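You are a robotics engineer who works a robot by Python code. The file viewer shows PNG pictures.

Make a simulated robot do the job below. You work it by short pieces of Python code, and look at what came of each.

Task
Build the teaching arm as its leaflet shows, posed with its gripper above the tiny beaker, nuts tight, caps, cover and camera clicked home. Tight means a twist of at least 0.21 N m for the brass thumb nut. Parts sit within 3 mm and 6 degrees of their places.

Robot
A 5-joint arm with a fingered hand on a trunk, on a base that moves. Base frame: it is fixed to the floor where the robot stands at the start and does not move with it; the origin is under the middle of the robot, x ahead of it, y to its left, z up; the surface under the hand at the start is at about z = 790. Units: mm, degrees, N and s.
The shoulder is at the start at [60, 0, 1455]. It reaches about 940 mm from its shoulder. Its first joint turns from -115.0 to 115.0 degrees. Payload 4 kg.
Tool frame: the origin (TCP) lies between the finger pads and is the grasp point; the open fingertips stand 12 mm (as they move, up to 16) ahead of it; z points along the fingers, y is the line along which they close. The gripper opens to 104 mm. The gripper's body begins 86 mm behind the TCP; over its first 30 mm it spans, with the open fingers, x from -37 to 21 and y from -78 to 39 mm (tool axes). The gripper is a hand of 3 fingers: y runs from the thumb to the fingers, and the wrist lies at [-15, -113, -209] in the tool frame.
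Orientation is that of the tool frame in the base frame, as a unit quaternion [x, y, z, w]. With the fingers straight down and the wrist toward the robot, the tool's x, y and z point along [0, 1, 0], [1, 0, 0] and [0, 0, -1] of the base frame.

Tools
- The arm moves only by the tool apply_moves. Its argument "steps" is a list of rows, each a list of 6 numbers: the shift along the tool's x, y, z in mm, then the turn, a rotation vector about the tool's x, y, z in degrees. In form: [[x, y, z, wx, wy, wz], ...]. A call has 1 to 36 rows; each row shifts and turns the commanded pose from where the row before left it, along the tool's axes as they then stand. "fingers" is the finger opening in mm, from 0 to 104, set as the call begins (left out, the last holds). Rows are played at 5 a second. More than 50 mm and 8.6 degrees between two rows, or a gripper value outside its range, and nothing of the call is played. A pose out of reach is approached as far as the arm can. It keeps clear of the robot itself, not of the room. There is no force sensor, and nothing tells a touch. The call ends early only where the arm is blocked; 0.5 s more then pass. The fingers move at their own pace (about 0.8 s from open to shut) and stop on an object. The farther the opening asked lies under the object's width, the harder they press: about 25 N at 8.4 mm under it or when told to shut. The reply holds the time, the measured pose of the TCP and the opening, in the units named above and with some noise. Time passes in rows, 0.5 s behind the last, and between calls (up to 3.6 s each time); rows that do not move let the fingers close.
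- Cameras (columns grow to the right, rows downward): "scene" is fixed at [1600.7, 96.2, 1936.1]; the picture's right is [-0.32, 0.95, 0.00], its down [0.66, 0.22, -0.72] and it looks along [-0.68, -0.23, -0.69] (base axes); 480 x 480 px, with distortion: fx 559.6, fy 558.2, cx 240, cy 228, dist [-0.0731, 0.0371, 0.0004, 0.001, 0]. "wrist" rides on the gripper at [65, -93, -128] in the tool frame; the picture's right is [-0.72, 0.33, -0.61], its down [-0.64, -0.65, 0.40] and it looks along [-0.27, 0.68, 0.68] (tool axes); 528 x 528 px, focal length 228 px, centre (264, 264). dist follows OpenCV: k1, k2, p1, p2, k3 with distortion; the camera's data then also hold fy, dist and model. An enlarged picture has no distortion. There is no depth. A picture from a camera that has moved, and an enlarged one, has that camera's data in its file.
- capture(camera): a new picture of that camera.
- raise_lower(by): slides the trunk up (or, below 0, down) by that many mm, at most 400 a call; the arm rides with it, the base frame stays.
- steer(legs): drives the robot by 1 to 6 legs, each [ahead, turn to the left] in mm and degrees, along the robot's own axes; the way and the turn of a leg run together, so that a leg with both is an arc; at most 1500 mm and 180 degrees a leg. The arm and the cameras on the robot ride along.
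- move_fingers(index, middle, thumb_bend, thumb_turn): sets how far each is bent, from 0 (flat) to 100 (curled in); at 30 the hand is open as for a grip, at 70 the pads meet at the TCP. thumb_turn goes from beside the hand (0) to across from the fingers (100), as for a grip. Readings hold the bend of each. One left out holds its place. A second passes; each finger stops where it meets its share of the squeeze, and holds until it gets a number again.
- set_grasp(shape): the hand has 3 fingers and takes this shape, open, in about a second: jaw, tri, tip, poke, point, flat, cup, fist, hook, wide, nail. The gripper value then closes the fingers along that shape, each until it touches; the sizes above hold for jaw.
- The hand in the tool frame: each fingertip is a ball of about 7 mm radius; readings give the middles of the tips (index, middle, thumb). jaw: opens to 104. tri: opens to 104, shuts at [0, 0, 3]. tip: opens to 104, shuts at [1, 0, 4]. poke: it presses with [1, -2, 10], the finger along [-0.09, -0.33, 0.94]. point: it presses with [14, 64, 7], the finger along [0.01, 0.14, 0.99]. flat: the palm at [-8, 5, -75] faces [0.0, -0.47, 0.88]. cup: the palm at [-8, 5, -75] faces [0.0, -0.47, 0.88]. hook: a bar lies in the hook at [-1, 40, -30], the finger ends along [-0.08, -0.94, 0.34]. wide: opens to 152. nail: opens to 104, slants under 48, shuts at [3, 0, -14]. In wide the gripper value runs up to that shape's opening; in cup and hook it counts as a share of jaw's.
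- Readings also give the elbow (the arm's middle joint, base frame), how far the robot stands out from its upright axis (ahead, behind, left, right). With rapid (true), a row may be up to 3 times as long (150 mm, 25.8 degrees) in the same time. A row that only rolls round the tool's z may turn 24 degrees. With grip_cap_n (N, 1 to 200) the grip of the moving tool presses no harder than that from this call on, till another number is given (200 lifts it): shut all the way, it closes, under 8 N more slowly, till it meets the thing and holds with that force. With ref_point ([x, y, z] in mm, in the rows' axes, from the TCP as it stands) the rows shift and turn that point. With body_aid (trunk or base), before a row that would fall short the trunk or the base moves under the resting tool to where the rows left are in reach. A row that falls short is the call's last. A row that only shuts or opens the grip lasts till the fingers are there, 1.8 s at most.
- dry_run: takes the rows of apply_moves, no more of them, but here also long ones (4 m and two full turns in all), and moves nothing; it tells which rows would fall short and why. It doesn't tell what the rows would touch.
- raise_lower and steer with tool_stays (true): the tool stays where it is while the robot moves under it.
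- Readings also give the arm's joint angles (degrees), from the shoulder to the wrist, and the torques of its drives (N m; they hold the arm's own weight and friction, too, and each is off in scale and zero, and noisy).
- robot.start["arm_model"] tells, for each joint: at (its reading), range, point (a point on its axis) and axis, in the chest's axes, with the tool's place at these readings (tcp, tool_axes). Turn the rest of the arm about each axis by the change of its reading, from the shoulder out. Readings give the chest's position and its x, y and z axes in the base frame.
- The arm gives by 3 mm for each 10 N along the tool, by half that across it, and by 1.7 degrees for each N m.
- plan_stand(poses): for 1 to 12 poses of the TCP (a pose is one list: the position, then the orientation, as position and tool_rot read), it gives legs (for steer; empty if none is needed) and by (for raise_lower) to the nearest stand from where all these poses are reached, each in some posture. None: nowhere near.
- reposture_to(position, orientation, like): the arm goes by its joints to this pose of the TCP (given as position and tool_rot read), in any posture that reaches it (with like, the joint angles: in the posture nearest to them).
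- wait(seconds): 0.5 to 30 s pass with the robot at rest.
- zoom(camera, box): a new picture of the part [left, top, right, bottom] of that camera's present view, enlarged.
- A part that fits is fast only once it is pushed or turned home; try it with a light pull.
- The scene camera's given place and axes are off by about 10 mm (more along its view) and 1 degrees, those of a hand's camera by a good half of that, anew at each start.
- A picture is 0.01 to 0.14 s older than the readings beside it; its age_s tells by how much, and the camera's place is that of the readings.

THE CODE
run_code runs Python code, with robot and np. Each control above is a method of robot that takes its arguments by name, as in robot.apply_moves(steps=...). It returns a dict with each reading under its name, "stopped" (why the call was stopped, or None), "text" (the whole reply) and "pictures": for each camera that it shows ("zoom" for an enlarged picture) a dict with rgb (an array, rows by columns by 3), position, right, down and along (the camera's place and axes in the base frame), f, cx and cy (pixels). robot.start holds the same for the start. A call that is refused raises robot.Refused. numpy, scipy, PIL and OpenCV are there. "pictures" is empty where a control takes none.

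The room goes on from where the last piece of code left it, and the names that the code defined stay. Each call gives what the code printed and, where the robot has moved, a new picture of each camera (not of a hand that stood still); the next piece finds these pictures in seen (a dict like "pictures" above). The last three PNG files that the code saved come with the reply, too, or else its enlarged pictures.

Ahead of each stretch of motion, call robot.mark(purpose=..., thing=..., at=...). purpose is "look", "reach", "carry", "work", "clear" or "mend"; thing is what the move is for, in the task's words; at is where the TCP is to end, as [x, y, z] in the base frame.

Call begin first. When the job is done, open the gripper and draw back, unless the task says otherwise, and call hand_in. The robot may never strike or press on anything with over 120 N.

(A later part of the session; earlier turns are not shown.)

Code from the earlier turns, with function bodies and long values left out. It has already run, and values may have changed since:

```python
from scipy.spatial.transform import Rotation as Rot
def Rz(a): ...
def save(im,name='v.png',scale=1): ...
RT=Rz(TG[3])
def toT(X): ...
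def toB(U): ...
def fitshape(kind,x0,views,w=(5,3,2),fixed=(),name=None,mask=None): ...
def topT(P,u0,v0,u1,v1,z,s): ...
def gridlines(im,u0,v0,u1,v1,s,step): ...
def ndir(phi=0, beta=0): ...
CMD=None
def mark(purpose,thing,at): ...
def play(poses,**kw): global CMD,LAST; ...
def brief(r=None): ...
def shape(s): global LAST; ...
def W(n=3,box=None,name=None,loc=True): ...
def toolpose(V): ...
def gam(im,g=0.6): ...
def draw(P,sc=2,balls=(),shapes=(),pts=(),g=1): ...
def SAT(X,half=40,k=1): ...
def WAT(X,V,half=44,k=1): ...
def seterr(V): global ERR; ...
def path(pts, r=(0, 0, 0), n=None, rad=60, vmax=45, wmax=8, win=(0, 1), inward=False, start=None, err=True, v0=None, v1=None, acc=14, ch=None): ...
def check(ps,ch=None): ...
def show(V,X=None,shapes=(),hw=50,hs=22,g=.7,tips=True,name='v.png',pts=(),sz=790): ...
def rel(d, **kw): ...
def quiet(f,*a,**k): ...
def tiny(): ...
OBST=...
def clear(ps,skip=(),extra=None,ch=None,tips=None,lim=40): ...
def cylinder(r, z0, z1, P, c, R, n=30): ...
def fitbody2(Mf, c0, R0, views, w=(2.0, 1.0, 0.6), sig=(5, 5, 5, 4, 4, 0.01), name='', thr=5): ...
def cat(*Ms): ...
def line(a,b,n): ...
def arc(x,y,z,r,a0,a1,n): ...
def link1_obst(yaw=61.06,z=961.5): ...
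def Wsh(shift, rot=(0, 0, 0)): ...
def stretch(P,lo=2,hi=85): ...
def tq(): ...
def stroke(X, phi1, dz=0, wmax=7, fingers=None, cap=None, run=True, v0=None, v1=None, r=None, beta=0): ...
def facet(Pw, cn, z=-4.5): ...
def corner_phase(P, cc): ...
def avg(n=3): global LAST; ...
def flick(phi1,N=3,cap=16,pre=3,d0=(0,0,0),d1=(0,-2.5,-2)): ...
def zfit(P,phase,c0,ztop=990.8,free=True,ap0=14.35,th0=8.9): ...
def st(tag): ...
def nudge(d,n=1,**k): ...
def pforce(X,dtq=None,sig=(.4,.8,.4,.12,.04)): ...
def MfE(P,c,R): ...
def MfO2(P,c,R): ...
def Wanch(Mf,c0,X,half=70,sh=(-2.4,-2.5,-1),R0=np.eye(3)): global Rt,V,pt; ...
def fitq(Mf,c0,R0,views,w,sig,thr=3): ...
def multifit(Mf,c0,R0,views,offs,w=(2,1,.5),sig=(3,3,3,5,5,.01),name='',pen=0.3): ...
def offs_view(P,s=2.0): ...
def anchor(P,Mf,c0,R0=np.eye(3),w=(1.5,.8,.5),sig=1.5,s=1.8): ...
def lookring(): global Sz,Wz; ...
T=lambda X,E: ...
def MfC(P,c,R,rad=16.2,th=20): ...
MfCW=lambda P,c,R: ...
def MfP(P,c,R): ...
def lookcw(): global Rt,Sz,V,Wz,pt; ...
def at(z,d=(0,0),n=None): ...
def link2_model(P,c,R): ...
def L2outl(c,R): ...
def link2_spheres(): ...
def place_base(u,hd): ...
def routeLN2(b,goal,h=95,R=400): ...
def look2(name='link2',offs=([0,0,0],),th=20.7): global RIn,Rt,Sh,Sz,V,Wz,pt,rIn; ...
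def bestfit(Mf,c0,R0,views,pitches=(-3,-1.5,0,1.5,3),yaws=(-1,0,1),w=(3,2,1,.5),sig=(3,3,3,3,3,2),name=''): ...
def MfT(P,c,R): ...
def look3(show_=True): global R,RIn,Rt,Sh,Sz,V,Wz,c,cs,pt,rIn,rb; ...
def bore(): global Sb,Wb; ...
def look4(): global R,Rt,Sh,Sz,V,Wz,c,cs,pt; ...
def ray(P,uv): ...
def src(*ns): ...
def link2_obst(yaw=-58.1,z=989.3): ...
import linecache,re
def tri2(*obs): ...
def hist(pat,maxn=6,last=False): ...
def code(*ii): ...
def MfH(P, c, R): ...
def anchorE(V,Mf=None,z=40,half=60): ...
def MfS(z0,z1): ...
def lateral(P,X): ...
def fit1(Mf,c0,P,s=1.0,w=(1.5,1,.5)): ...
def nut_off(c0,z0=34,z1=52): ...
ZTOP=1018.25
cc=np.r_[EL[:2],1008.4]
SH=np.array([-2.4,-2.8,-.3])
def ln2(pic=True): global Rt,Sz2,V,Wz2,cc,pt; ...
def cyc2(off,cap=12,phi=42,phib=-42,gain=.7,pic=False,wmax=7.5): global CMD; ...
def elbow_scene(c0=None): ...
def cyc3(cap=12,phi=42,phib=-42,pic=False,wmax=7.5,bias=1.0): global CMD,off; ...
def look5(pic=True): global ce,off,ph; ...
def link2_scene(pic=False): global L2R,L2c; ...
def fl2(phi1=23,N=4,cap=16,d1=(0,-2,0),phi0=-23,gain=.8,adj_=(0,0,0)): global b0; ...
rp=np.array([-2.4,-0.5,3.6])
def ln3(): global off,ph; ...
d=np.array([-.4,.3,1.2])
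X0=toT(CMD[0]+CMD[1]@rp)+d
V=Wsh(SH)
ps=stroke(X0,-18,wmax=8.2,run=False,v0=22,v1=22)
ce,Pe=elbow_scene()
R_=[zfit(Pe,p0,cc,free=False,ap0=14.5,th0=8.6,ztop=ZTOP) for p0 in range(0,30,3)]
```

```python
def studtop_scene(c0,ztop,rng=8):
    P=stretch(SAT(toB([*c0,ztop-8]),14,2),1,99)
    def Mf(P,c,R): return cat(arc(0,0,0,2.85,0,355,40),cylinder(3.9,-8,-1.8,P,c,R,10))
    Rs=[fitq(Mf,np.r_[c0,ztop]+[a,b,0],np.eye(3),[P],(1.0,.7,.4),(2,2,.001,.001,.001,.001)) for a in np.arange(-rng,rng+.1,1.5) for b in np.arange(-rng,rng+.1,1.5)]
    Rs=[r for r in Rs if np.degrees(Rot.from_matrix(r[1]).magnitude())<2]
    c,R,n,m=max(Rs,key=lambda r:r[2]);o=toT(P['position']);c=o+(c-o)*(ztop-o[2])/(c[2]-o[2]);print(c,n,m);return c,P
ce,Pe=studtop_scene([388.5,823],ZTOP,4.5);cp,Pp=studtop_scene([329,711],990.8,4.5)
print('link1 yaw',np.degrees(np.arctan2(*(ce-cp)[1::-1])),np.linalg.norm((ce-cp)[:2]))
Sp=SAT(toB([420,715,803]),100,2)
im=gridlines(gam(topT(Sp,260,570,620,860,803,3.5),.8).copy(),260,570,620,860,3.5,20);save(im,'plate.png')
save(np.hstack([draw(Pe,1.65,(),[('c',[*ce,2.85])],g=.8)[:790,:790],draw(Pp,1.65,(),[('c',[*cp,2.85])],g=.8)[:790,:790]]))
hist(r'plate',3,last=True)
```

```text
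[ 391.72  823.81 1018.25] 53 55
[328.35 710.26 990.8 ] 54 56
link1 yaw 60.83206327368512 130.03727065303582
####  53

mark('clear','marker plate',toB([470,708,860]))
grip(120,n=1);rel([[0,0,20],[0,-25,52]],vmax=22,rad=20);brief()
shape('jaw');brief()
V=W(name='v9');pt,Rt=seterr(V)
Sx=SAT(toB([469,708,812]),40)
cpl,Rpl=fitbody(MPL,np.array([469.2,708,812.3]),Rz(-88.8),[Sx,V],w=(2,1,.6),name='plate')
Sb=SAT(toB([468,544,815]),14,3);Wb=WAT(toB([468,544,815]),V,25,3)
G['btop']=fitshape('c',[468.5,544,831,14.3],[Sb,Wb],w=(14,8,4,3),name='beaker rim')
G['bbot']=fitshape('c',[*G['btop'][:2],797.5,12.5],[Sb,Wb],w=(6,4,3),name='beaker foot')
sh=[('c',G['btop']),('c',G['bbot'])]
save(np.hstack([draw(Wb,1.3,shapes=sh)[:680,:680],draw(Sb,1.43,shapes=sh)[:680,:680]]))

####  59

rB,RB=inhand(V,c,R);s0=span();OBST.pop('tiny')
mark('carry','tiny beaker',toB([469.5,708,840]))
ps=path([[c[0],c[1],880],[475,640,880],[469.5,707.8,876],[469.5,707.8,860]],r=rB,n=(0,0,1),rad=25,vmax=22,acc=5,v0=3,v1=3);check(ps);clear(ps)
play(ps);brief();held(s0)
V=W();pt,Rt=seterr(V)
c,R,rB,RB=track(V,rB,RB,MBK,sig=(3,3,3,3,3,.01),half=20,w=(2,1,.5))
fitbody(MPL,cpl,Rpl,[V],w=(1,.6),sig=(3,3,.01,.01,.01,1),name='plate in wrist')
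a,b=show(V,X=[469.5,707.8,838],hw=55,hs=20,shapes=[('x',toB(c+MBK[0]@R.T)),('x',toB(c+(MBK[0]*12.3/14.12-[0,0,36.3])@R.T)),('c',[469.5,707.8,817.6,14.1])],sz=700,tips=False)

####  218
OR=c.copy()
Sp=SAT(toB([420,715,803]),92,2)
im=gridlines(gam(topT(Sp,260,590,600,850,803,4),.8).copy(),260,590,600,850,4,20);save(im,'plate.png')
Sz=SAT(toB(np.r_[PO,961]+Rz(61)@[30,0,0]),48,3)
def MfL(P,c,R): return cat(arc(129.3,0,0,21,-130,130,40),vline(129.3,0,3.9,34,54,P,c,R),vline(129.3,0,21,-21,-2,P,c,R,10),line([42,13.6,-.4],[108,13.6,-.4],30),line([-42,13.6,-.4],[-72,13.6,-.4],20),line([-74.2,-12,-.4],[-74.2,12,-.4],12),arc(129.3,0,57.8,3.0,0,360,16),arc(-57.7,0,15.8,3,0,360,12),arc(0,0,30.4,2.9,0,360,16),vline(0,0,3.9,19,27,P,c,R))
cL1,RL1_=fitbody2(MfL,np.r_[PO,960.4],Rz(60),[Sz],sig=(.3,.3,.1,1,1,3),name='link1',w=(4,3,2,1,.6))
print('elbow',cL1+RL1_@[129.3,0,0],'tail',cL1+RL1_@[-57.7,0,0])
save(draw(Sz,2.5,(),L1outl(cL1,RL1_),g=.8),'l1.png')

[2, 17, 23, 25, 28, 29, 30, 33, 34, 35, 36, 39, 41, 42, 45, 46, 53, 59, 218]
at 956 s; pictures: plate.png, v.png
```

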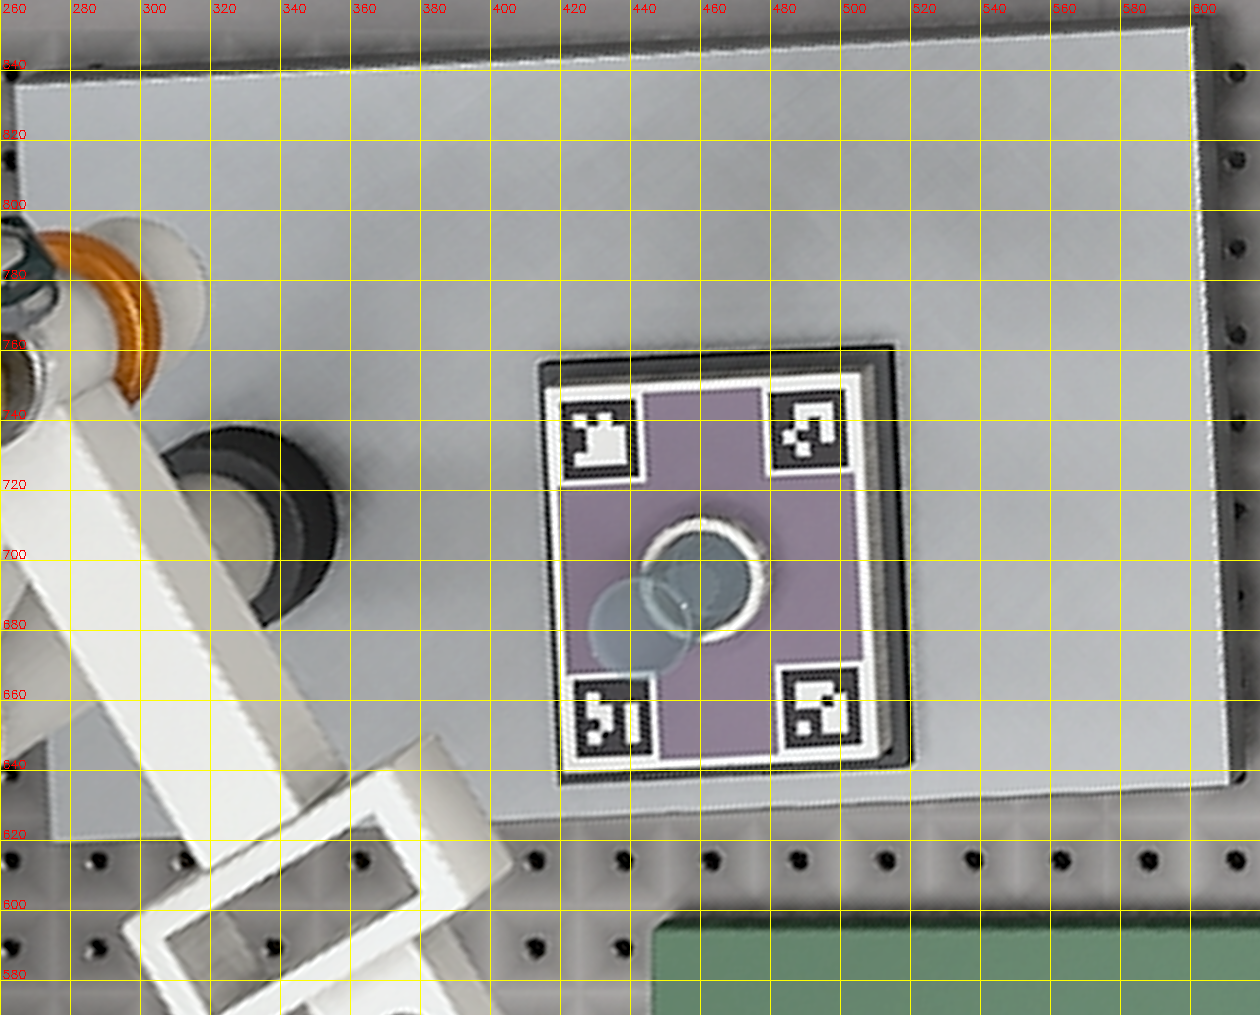

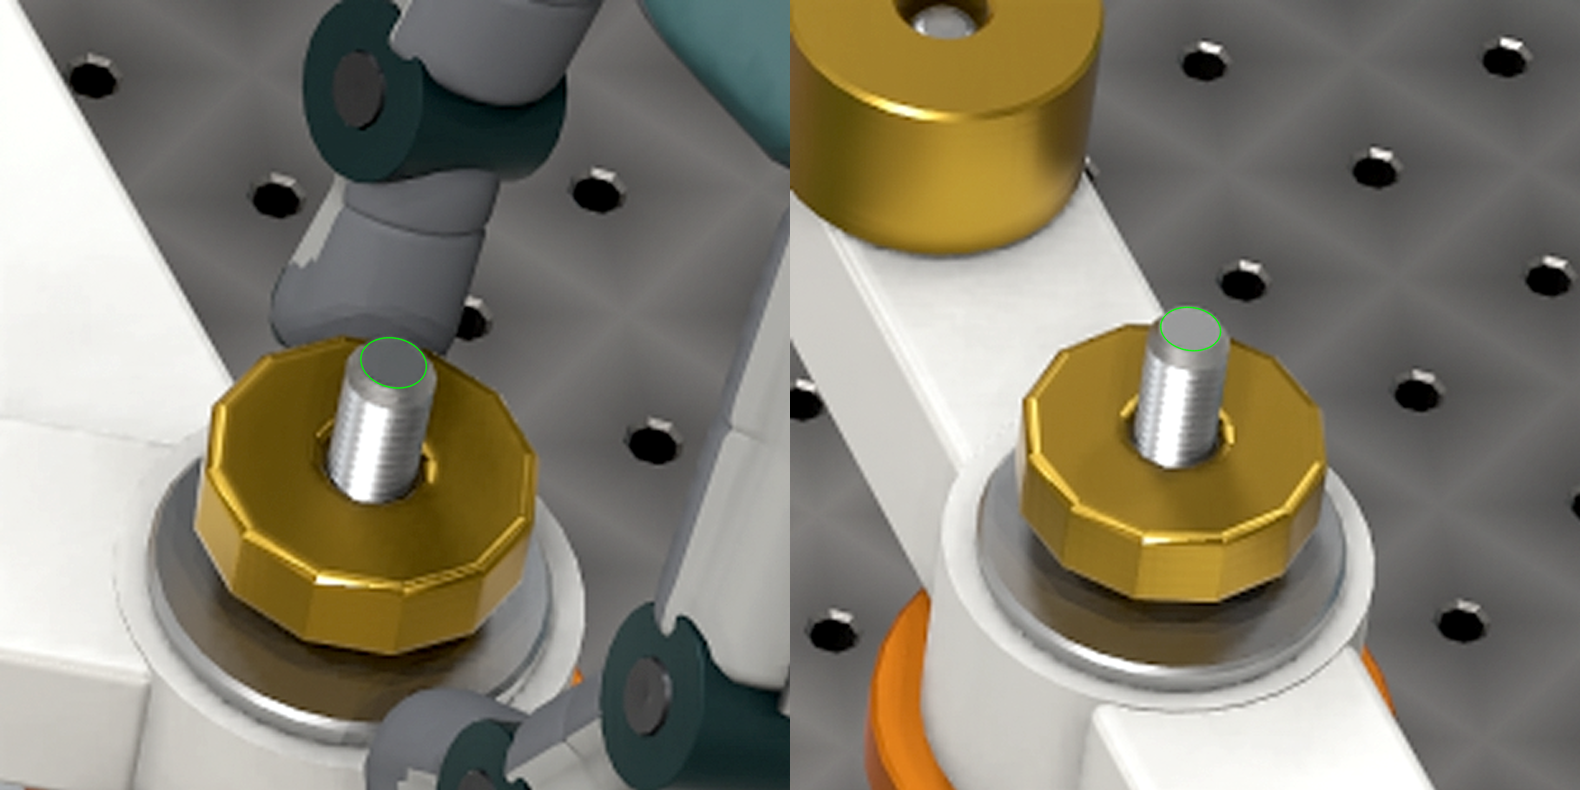

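```python
PO=tuple(cp[:2]);cc=np.r_[ce[:2],1004.7];EL=np.r_[ce[:2],960.45]
def nutfit(P,c0,ztop):
    R_=[zfit(P,p0,c0,free=False,ap0=14.5,th0=8.6,ztop=ztop) for p0 in range(0,30,3)];x,n,m=max(R_,key=lambda r:r[1]);return round(x[0],2),round(x[1]%30,1),n,m,'facet %.1f'%facet(P,c0)
print('nut1',nutfit(Pp,np.r_[PO,976.6],990.8),'nut2',nutfit(Pe,cc,ZTOP))
def plate_fit(c0=(437.6,736.0),y0=2.8):
    Sp=SAT(toB([435,730,803]),104,2)
    def Mf(P,c,R): return cat(line([-140,108.3,0],[160,108.3,0],60),line([168.6,-100,0],[168.6,100,0],40),line([10,-108.3,0],[160,-108.3,0],30),line([-168.6,60,0],[-168.6,100,0],10),line([-168.6,-104,0],[-168.6,-85,0],6))
    c,R=fitbody2(Mf,np.r_[c0,803],Rz(y0),[Sp],w=(3,2,1),sig=(3,3,.001,.001,.001,2),name='plate');return c,np.degrees(np.arctan2(R[1,0],R[0,0]))
PLc,YP=plate_fit()
YL2=YP-60;link2_scene(True)
Sk=SAT(toB([468,700,835]),22,2);xk=fitshape('c',[468.5,700.6,816.9,17.3],[Sk],name='ring',w=(10,6,3),fixed=(2,));print(xk)
save(draw(Sk,1.6,(),[('c',xk)],g=1))
```

```text
nut1 (np.float64(976.62), np.float64(26.0), 98, 151, 'facet 25.7') nut2 (np.float64(1004.88), np.float64(16.7), 90, 156, 'facet 16.3')
plate c [437.59 735.97 803.  ] yaw 2.82 tilt(u,v) [-0. -0.] inl 95 / 145 med 0.01
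link2 [390.96 823.94 989.21] yaw -58.30 pitch 0.93 roll 0.14 72 131 slot [470.03 695.9  991.66]
ring [468.27 700.26 816.9   17.36] n 72 med 0.23
[468.27 700.26 816.9   17.36]
at 956 s; pictures: a.png, v.png
```

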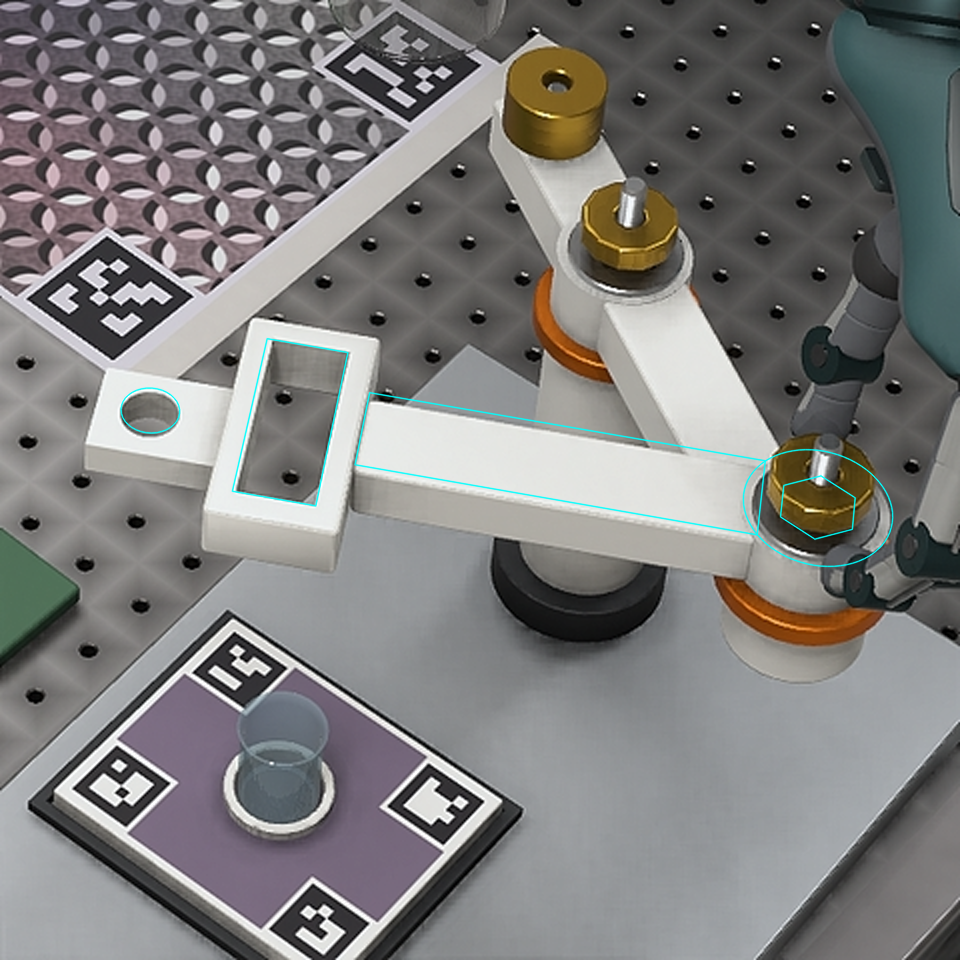

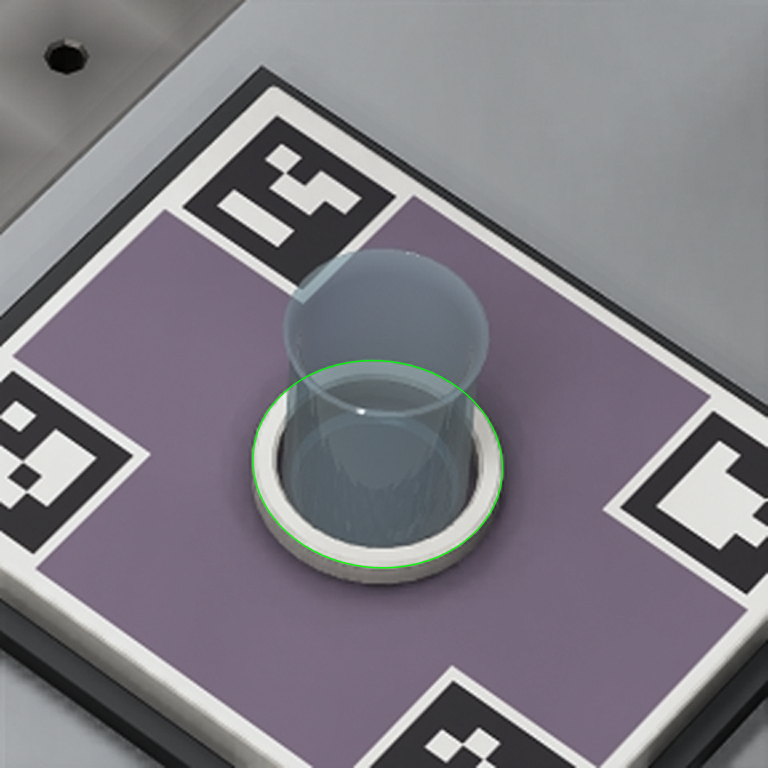

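```python
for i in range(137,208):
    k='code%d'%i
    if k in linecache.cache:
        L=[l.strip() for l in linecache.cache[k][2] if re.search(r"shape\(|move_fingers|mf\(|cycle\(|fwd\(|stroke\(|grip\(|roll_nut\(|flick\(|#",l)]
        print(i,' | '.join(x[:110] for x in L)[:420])
tiny()
```

```text
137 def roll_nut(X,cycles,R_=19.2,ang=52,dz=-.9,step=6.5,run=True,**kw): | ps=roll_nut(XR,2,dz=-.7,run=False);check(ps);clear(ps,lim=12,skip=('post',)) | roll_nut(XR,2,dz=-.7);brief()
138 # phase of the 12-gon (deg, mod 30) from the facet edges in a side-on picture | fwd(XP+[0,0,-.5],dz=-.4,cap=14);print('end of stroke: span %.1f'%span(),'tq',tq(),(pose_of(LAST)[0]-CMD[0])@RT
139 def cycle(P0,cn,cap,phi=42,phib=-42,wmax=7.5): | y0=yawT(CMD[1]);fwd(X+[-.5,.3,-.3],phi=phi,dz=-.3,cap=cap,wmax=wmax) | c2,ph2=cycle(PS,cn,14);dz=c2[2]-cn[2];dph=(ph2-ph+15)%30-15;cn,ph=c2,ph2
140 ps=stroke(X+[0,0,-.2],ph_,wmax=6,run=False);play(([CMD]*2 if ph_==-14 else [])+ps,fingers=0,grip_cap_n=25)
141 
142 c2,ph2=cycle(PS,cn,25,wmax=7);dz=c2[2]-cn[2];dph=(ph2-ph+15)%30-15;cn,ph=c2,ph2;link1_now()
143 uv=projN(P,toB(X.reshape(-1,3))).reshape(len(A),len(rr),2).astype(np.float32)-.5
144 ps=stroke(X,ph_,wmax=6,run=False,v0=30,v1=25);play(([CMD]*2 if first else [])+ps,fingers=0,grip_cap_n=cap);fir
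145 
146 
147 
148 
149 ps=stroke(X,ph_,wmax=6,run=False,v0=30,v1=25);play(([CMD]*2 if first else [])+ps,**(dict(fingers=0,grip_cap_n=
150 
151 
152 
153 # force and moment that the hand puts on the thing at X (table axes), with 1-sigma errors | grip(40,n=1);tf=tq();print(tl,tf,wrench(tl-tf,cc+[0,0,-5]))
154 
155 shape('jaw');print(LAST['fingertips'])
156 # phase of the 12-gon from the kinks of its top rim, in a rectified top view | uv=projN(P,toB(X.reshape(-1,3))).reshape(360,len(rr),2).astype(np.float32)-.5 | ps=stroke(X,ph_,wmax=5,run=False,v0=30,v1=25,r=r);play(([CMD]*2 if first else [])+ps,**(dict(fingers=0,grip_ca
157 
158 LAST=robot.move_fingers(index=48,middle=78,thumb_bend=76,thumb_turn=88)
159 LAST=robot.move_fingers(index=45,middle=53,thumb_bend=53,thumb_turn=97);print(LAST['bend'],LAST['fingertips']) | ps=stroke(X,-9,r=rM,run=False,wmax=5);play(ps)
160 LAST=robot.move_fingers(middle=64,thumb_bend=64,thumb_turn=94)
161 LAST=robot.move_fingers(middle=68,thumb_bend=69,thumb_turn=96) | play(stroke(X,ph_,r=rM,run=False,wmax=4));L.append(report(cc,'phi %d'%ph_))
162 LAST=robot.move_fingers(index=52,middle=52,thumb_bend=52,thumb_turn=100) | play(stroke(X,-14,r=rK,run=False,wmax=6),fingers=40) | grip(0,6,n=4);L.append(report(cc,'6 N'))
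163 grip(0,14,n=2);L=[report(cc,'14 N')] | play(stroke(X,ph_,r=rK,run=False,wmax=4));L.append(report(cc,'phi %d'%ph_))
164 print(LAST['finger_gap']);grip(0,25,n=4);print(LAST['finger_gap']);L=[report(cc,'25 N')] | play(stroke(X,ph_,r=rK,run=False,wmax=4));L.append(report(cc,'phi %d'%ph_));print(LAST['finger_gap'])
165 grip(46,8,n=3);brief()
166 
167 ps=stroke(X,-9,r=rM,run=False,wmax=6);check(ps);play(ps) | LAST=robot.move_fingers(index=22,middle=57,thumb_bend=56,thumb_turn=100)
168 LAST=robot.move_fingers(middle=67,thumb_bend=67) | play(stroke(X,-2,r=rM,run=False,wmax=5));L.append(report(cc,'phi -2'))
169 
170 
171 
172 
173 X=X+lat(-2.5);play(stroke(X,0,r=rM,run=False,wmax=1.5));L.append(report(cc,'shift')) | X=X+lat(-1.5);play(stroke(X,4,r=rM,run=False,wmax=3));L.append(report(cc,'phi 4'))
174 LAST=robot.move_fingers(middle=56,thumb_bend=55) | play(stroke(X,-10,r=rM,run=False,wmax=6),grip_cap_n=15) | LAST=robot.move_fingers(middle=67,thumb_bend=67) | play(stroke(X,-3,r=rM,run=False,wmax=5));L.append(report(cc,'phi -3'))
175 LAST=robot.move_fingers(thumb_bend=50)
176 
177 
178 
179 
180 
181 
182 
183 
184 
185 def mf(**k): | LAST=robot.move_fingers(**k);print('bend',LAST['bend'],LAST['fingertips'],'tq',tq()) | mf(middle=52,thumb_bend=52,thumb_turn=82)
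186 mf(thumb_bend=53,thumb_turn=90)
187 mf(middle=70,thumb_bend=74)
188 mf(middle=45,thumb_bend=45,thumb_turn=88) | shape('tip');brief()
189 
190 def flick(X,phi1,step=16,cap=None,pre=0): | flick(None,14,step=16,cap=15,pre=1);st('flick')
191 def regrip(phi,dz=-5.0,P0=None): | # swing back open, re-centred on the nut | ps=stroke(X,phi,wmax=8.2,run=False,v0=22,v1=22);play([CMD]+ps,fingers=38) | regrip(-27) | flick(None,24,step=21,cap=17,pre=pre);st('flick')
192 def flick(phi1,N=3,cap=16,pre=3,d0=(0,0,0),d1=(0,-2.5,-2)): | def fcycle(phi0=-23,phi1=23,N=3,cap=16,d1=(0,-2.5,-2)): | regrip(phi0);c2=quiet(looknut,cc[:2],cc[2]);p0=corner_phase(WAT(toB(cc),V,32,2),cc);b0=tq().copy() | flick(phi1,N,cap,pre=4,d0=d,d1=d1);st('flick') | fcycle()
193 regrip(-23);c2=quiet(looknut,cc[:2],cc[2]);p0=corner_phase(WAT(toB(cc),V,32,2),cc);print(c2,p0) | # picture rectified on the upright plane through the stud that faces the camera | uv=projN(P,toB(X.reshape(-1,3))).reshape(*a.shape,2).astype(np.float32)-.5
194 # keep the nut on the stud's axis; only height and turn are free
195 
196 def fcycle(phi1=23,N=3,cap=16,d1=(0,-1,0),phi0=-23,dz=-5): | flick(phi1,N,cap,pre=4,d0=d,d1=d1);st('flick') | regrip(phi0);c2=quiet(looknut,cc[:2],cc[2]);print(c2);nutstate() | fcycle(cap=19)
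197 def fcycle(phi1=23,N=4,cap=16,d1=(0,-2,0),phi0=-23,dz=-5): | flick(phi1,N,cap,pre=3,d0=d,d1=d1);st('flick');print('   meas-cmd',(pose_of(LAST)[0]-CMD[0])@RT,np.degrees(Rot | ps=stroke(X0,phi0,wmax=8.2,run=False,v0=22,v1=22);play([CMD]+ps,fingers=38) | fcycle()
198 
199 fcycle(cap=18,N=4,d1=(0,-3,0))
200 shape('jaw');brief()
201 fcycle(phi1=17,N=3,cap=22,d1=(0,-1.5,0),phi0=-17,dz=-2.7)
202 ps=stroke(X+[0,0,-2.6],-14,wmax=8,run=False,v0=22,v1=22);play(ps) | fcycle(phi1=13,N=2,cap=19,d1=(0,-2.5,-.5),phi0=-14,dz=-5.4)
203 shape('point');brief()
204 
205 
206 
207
at 956 s; pictures: none.png
```

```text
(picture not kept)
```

```python
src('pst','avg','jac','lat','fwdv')
YL1=60.83
for k in ('post','stud','tube','ring','w1'): OBST[k]=(*PO,*OBST[k][2:])
link1_obst(YL1,960.4);link2_obst(-58.8,989.2);OBST['ring2']=(*EL[:2],960,969,26);OBST['w2']=(*EL[:2],989,1005,17.6);OBST['tiny']=(468.8,700.4,812,849.5,14.5)
OBST['cw']=(*(np.array(PO)-57.7*Rz(YL1)[:2,0]),960,980,16)
ERR=RT@np.array([-.3,-1.5,2.8])
rI=np.array([1.2,1.0,3.0]);rNl=np.array([1.0,5.0,12.3])
PD=215;dP=Rz(PD)[:,0];eP=Rz(PD+90)[:,0]
CP=cc+12.8*eP-2.5*dP
X=toT(CMD[0]+ERR+CMD[1]@rNl);print(X,CP)
mark('work','brass thumb nut',toB(CP+[0,0,12]))
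ps=path([X+[0,0,30],CP+[0,0,26]],r=rNl,n=ndir(6,5),win=(.45,1),vmax=16,rad=10);check(ps);clear(ps,lim=12)
play(ps);shape('poke');brief()
V=W();pt,Rt=seterr(V);print('nail',toT(pt+Rt@rNl)-cc)
a,b=show(V,cc+[0,0,10],shapes=[('c',[*cc[:2],ZTOP,2.85]),('c',[*cc,13.6])],hw=60,hs=22)
```

```text
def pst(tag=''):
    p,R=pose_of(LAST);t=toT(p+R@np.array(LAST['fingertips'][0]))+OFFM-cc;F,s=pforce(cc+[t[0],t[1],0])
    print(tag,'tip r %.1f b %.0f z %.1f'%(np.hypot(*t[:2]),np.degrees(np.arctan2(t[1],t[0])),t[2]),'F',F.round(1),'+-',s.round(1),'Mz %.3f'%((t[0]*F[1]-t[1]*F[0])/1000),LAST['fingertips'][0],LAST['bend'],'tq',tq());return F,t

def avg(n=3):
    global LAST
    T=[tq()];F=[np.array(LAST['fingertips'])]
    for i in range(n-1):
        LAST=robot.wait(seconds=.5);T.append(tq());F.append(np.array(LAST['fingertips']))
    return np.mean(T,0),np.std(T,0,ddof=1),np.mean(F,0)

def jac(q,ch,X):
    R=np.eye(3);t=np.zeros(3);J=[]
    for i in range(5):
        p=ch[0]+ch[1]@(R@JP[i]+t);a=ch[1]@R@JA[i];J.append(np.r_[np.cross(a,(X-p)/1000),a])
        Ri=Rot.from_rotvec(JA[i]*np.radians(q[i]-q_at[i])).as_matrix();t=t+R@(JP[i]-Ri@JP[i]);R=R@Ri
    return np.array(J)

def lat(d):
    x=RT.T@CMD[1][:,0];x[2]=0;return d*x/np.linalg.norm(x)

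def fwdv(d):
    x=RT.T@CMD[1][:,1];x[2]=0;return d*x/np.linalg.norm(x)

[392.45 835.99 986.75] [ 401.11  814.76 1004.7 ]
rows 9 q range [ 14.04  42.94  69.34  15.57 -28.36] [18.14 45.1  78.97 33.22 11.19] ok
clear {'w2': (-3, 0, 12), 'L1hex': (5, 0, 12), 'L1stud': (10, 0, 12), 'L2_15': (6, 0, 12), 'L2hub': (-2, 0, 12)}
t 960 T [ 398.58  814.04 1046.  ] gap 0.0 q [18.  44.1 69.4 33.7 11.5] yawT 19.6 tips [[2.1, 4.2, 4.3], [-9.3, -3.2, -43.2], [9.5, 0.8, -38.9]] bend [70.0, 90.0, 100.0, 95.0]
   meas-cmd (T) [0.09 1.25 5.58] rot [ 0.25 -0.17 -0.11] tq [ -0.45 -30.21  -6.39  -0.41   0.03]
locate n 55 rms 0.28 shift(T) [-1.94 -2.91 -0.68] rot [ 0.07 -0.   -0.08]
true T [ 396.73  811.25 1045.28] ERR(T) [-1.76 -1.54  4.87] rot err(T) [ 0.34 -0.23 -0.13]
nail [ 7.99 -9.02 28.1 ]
at 960 s; pictures: scene, wrist, v.png
```

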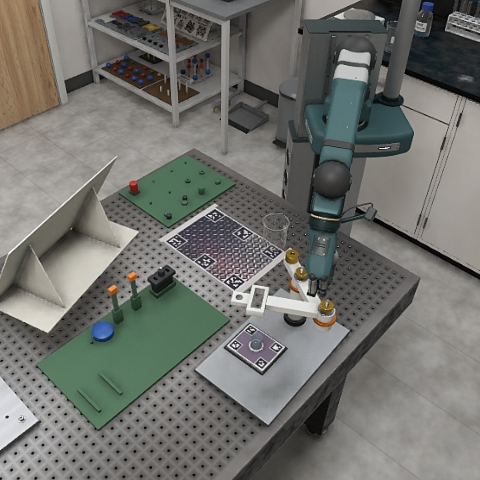

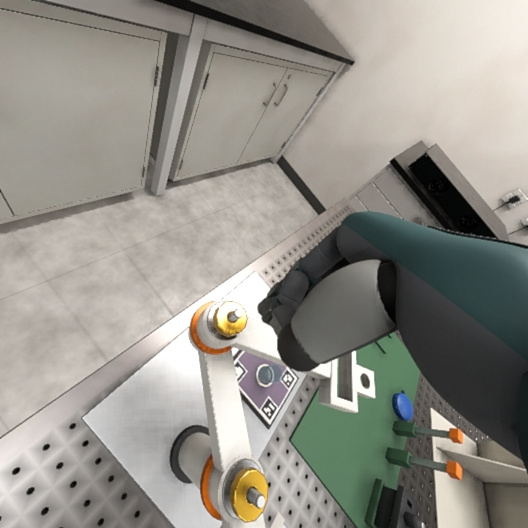

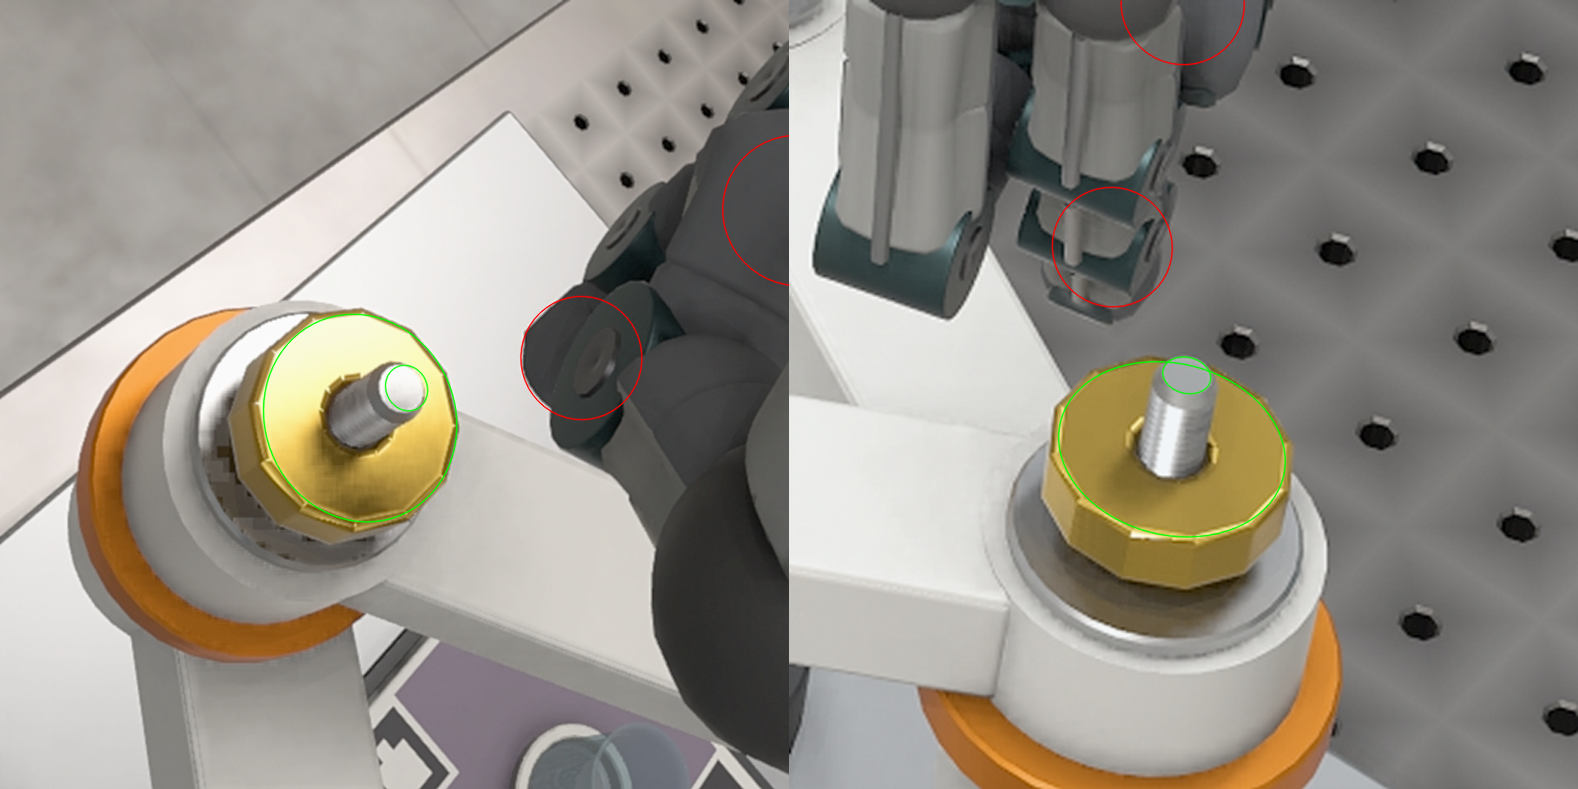

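```python
LAST=robot.wait(seconds=.5);print(LAST['fingertips'],LAST['bend'])
V=W();pt,Rt=seterr(V);t=np.array(LAST['fingertips'][0])
Sn=SAT(pt+Rt@(t+[0,3,4]),8,2);Wn=WAT(pt+Rt@(t+[0,3,4]),V,24,2)
def Mf(P,c,R): return cat(arc(0,0,0,2.85,0,355,40),cylinder(3.9,-8,-1.8,P,c,R,10))
Ws=stretch(WAT(toB(cc+[0,0,6]),V,40,2),1,99);Ss=stretch(SAT(toB(cc+[0,0,6]),14,2),1,99)
cs,_=multifit(Mf,np.r_[cc[:2],1018.0],np.eye(3),[Ws,Ss],[[0,0,0],[-.5,-.3,-.6]],w=(1,.7,.4),sig=(1,1,1,.001,.001,.001),name='stud')
P_=[pt+Rt@(t+np.array(o)) for o in ([-4,4,9.3],[4,4,9.3],[-4,6,8],[4,6,8])]
save(np.hstack([draw(Wn,1.5,[(pt+Rt@t,7)],(),P_,g=.7)[:790,:790],draw(Sn,1.65,[(pt+Rt@t,7)],(),P_,g=.7)[:790,:790]]))
```

```text
[[2.6, -1.3, 2.2], [-9.4, -3.7, -46.6], [6.2, -3.6, -41.3]] [71.0, 93.0, 100.0, 100.0]
locate n 59 rms 0.26 shift(T) [-1.87 -2.87 -0.6 ] rot [ 0.06 -0.01 -0.08]
true T [ 396.84  811.31 1045.33] ERR(T) [-1.65 -1.48  4.91] rot err(T) [ 0.34 -0.21 -0.13]
stud c [ 391.42  824.01 1017.83] yaw 0.00 tilt [-0. -0.] inl 72 / 112 all [72, 71]
at 960 s; pictures: scene, wrist, v.png
```

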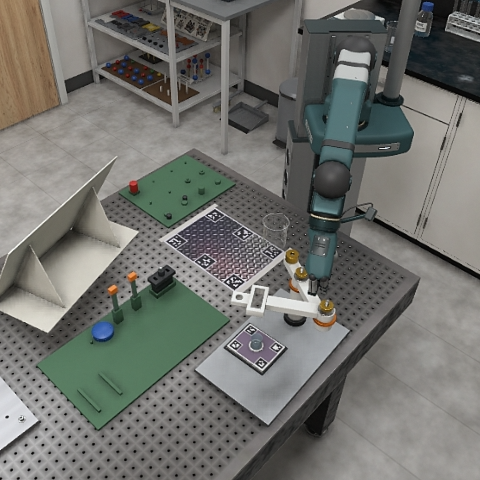

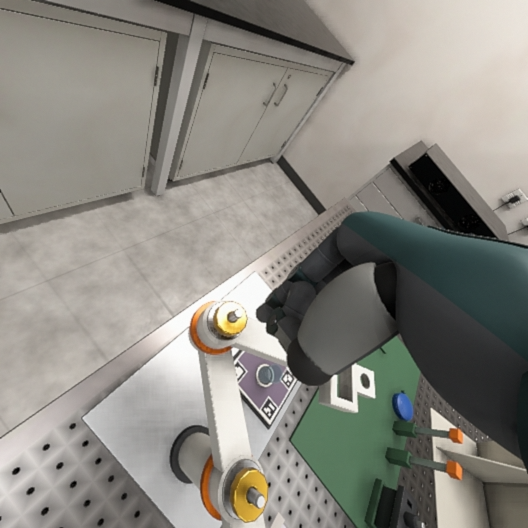

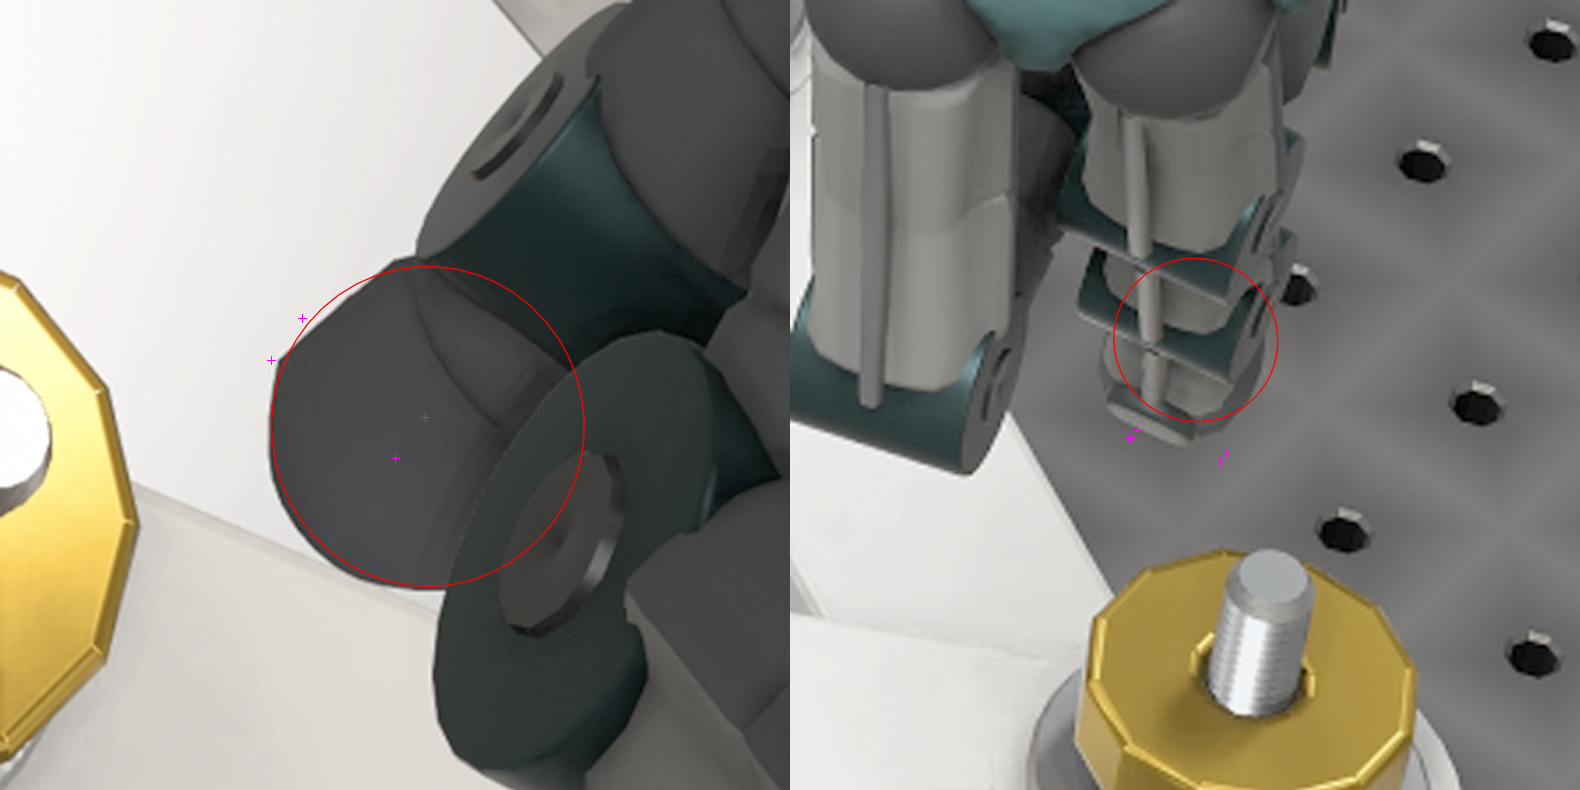

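```python
ZTOP=1017.85;cc=np.array([391.42,823.9,1004.35])
rC=np.array([3.1,2.2,10.1]);PD=222;dP=Rz(PD)[:,0];eP=Rz(PD+90)[:,0]
CP=cc+12.0*eP-2.5*dP
ERR=RT@np.array([-.9,-1.5,3.6])
ps=path([CP+[2,-2,14],CP+[0,0,2.5]],r=rC,n=ndir(-1,5),win=(0,.7),vmax=10,rad=6,v1=2);check(ps)
play(ps);brief()
def pokelook(hs=12):
    global V,pt,Rt,Sn,Wn
    V=W();pt,Rt=seterr(V);t=np.array(LAST['fingertips'][0]);Cn=toT(pt+Rt@(t+[.5,3.5,7.9]))-cc
    print('corner: radial %.1f along %.1f z %.1f'%(Cn@eP,Cn@dP,Cn[2]),t)
    Sn=SAT(toB(cc+5*eP+[0,0,3]),hs,2);Wn=WAT(toB(cc+5*eP+[0,0,3]),V,36,2)
    S=[('c',[*cc[:2],ZTOP,2.85]),('c',[*cc,13.6])];P_=[toB(cc+Cn),toB(cc+12.0*eP-2.5*dP)]
    save(np.hstack([draw(Wn,1.5,[(pt+Rt@t,7)],S,P_,g=.7)[:790,:790],draw(Sn,1.65,[(pt+Rt@t,7)],S,P_,g=.7)[:790,:790]]))
pokelook()
```

```text
rows 5 q range [17.51 44.48 67.13 32.39 -1.88] [18.13 47.95 69.84 33.79 11.2 ] ok
t 961 T [ 401.47  816.92 1020.5 ] gap 0.0 q [17.3 47.7 66.9 33.5 -1.4] yawT 30.5 tips [[2.3, 0.1, 3.1], [-9.4, -3.7, -46.6], [6.2, -3.6, -41.3]] bend [71.0, 93.0, 100.0, 100.0]
   meas-cmd (T) [-1.11  1.95  6.94] rot [ 0.25  0.24 -0.29] tq [ -0.65 -30.38  -5.94  -0.6    0.05]
locate n 28 rms 0.23 shift(T) [-2.07 -1.74  0.31] rot [ 0.09 -0.    0.  ]
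true T [ 400.39  813.83 1019.88] ERR(T) [-2.19 -1.14  6.32] rot err(T) [ 0.37  0.14 -0.24]
corner: radial 11.4 along -3.1 z 4.2 [2.3 0.1 3.1]
at 961 s; pictures: scene, wrist, v.png
```

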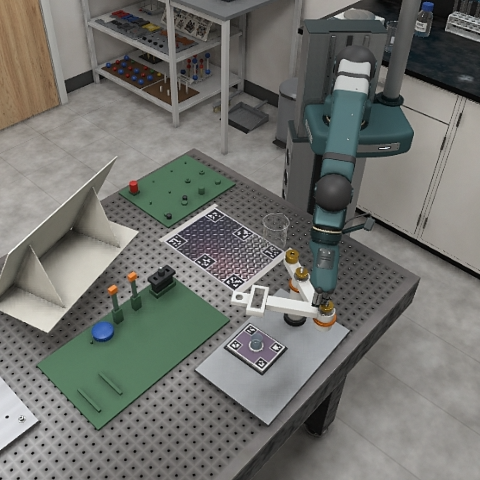

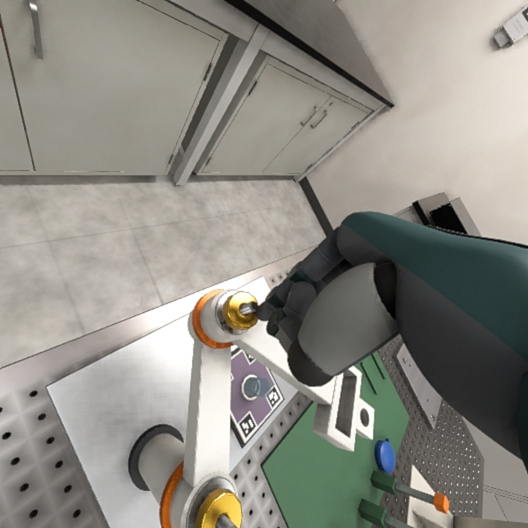

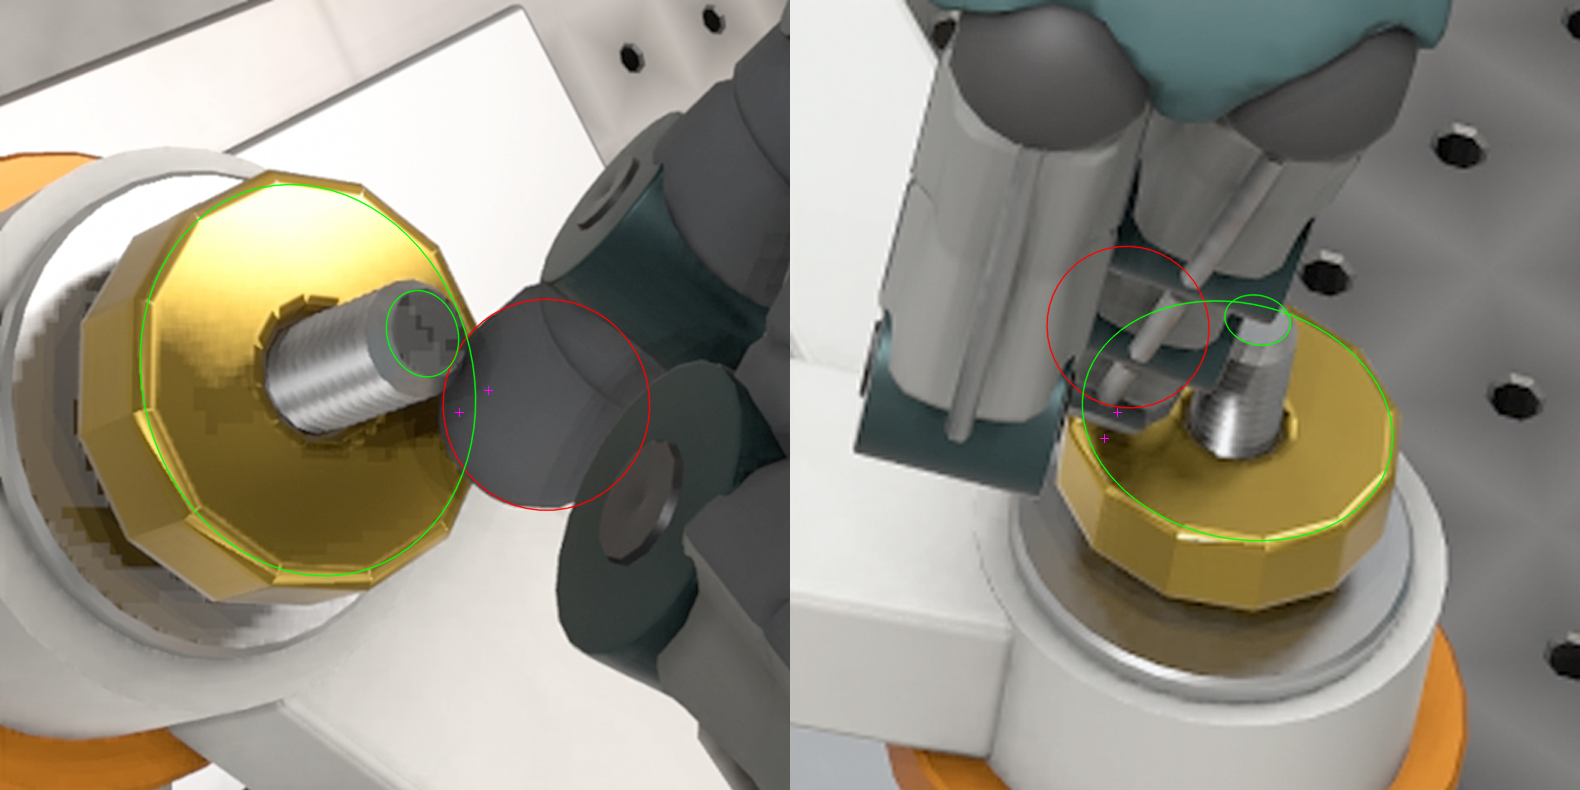

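```python
nudge(2.2*eP+[0,0,-2.6],1)
b0,sd,_=avg(3);print(b0,sd)
def ps2(tag='',look=True):
    global V,pt,Rt
    V=quiet(W);pt,Rt=toolpose(V);t=np.array(LAST['fingertips'][0])
    P=stretch(WAT(toB(cc+[0,0,4]),V,40,2),1,99)
    def Mf(P,c,R): return cat(arc(0,0,0,2.85,0,355,40),cylinder(3.9,-8,-1.8,P,c,R,10))
    T0=np.r_[cc[:2],ZTOP]+DS[0];Rs=[fitq(Mf,T0+o,np.eye(3),[P],(1.2,.7,.4),(2,2,2,.001,.001,.001)) for o in offs_view(P,1.2)]
    cs=max(Rs,key=lambda r:r[2]-.5*np.sum((r[0]-T0)**2))[0];DS[0]=cs-np.r_[cc[:2],ZTOP];c1=cc+DS[0]
    Cn=toT(pt+Rt@(t+[1.8,3.5,7.9]))-c1;F,s=pforce(c1+Cn)
    print(tag,'corner r %.1f a %.1f z %.1f'%(Cn@eP,Cn@dP,Cn[2]),'N %.1f Ft %.1f Fr %.1f'%(-F[2],F@dP,F@eP),'res',s.round(1),'stud moved',DS[0].round(1),'phase %.1f'%corner_phase(P,c1),t,LAST['bend'][0]);return F,Cn
DS=[np.zeros(3)]
ps2('free')
nudge([0,0,-4.5],2);ps2('touch');pokelook()
```

```text
[ -0.06 -29.31  -5.68  -0.31  -0.06] [0.2  1.17 0.18 0.15 0.1 ]
free corner r 12.6 a -2.2 z -0.5 N -0.1 Ft -0.7 Fr -0.1 res [-0.   0.  -0.1  0.  -0. ] stud moved [-0.1 -0.2  1.2] phase 20.5 [ 2.2 -1.4  3.4] 71.0
touch corner r 13.1 a -3.3 z -1.0 N 8.3 Ft -1.9 Fr -0.5 res [-0.3  0.2 -0.4  0.  -0.5] stud moved [-0.6 -0.   1.7] phase 20.5 [ 2.2 -1.4  3.4] 71.0
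locate n 28 rms 0.24 shift(T) [-3.55 -3.21 -0.86] rot [-0.03 -0.   -0.05]
true T [ 402.99  812.43 1016.49] ERR(T) [-1.06 -0.91 10.03] rot err(T) [ 0.53 -0.2  -0.35]
corner: radial 14.0 along -2.6 z 0.7 [ 2.2 -1.4  3.4]
at 964 s; pictures: scene, wrist, v.png
```

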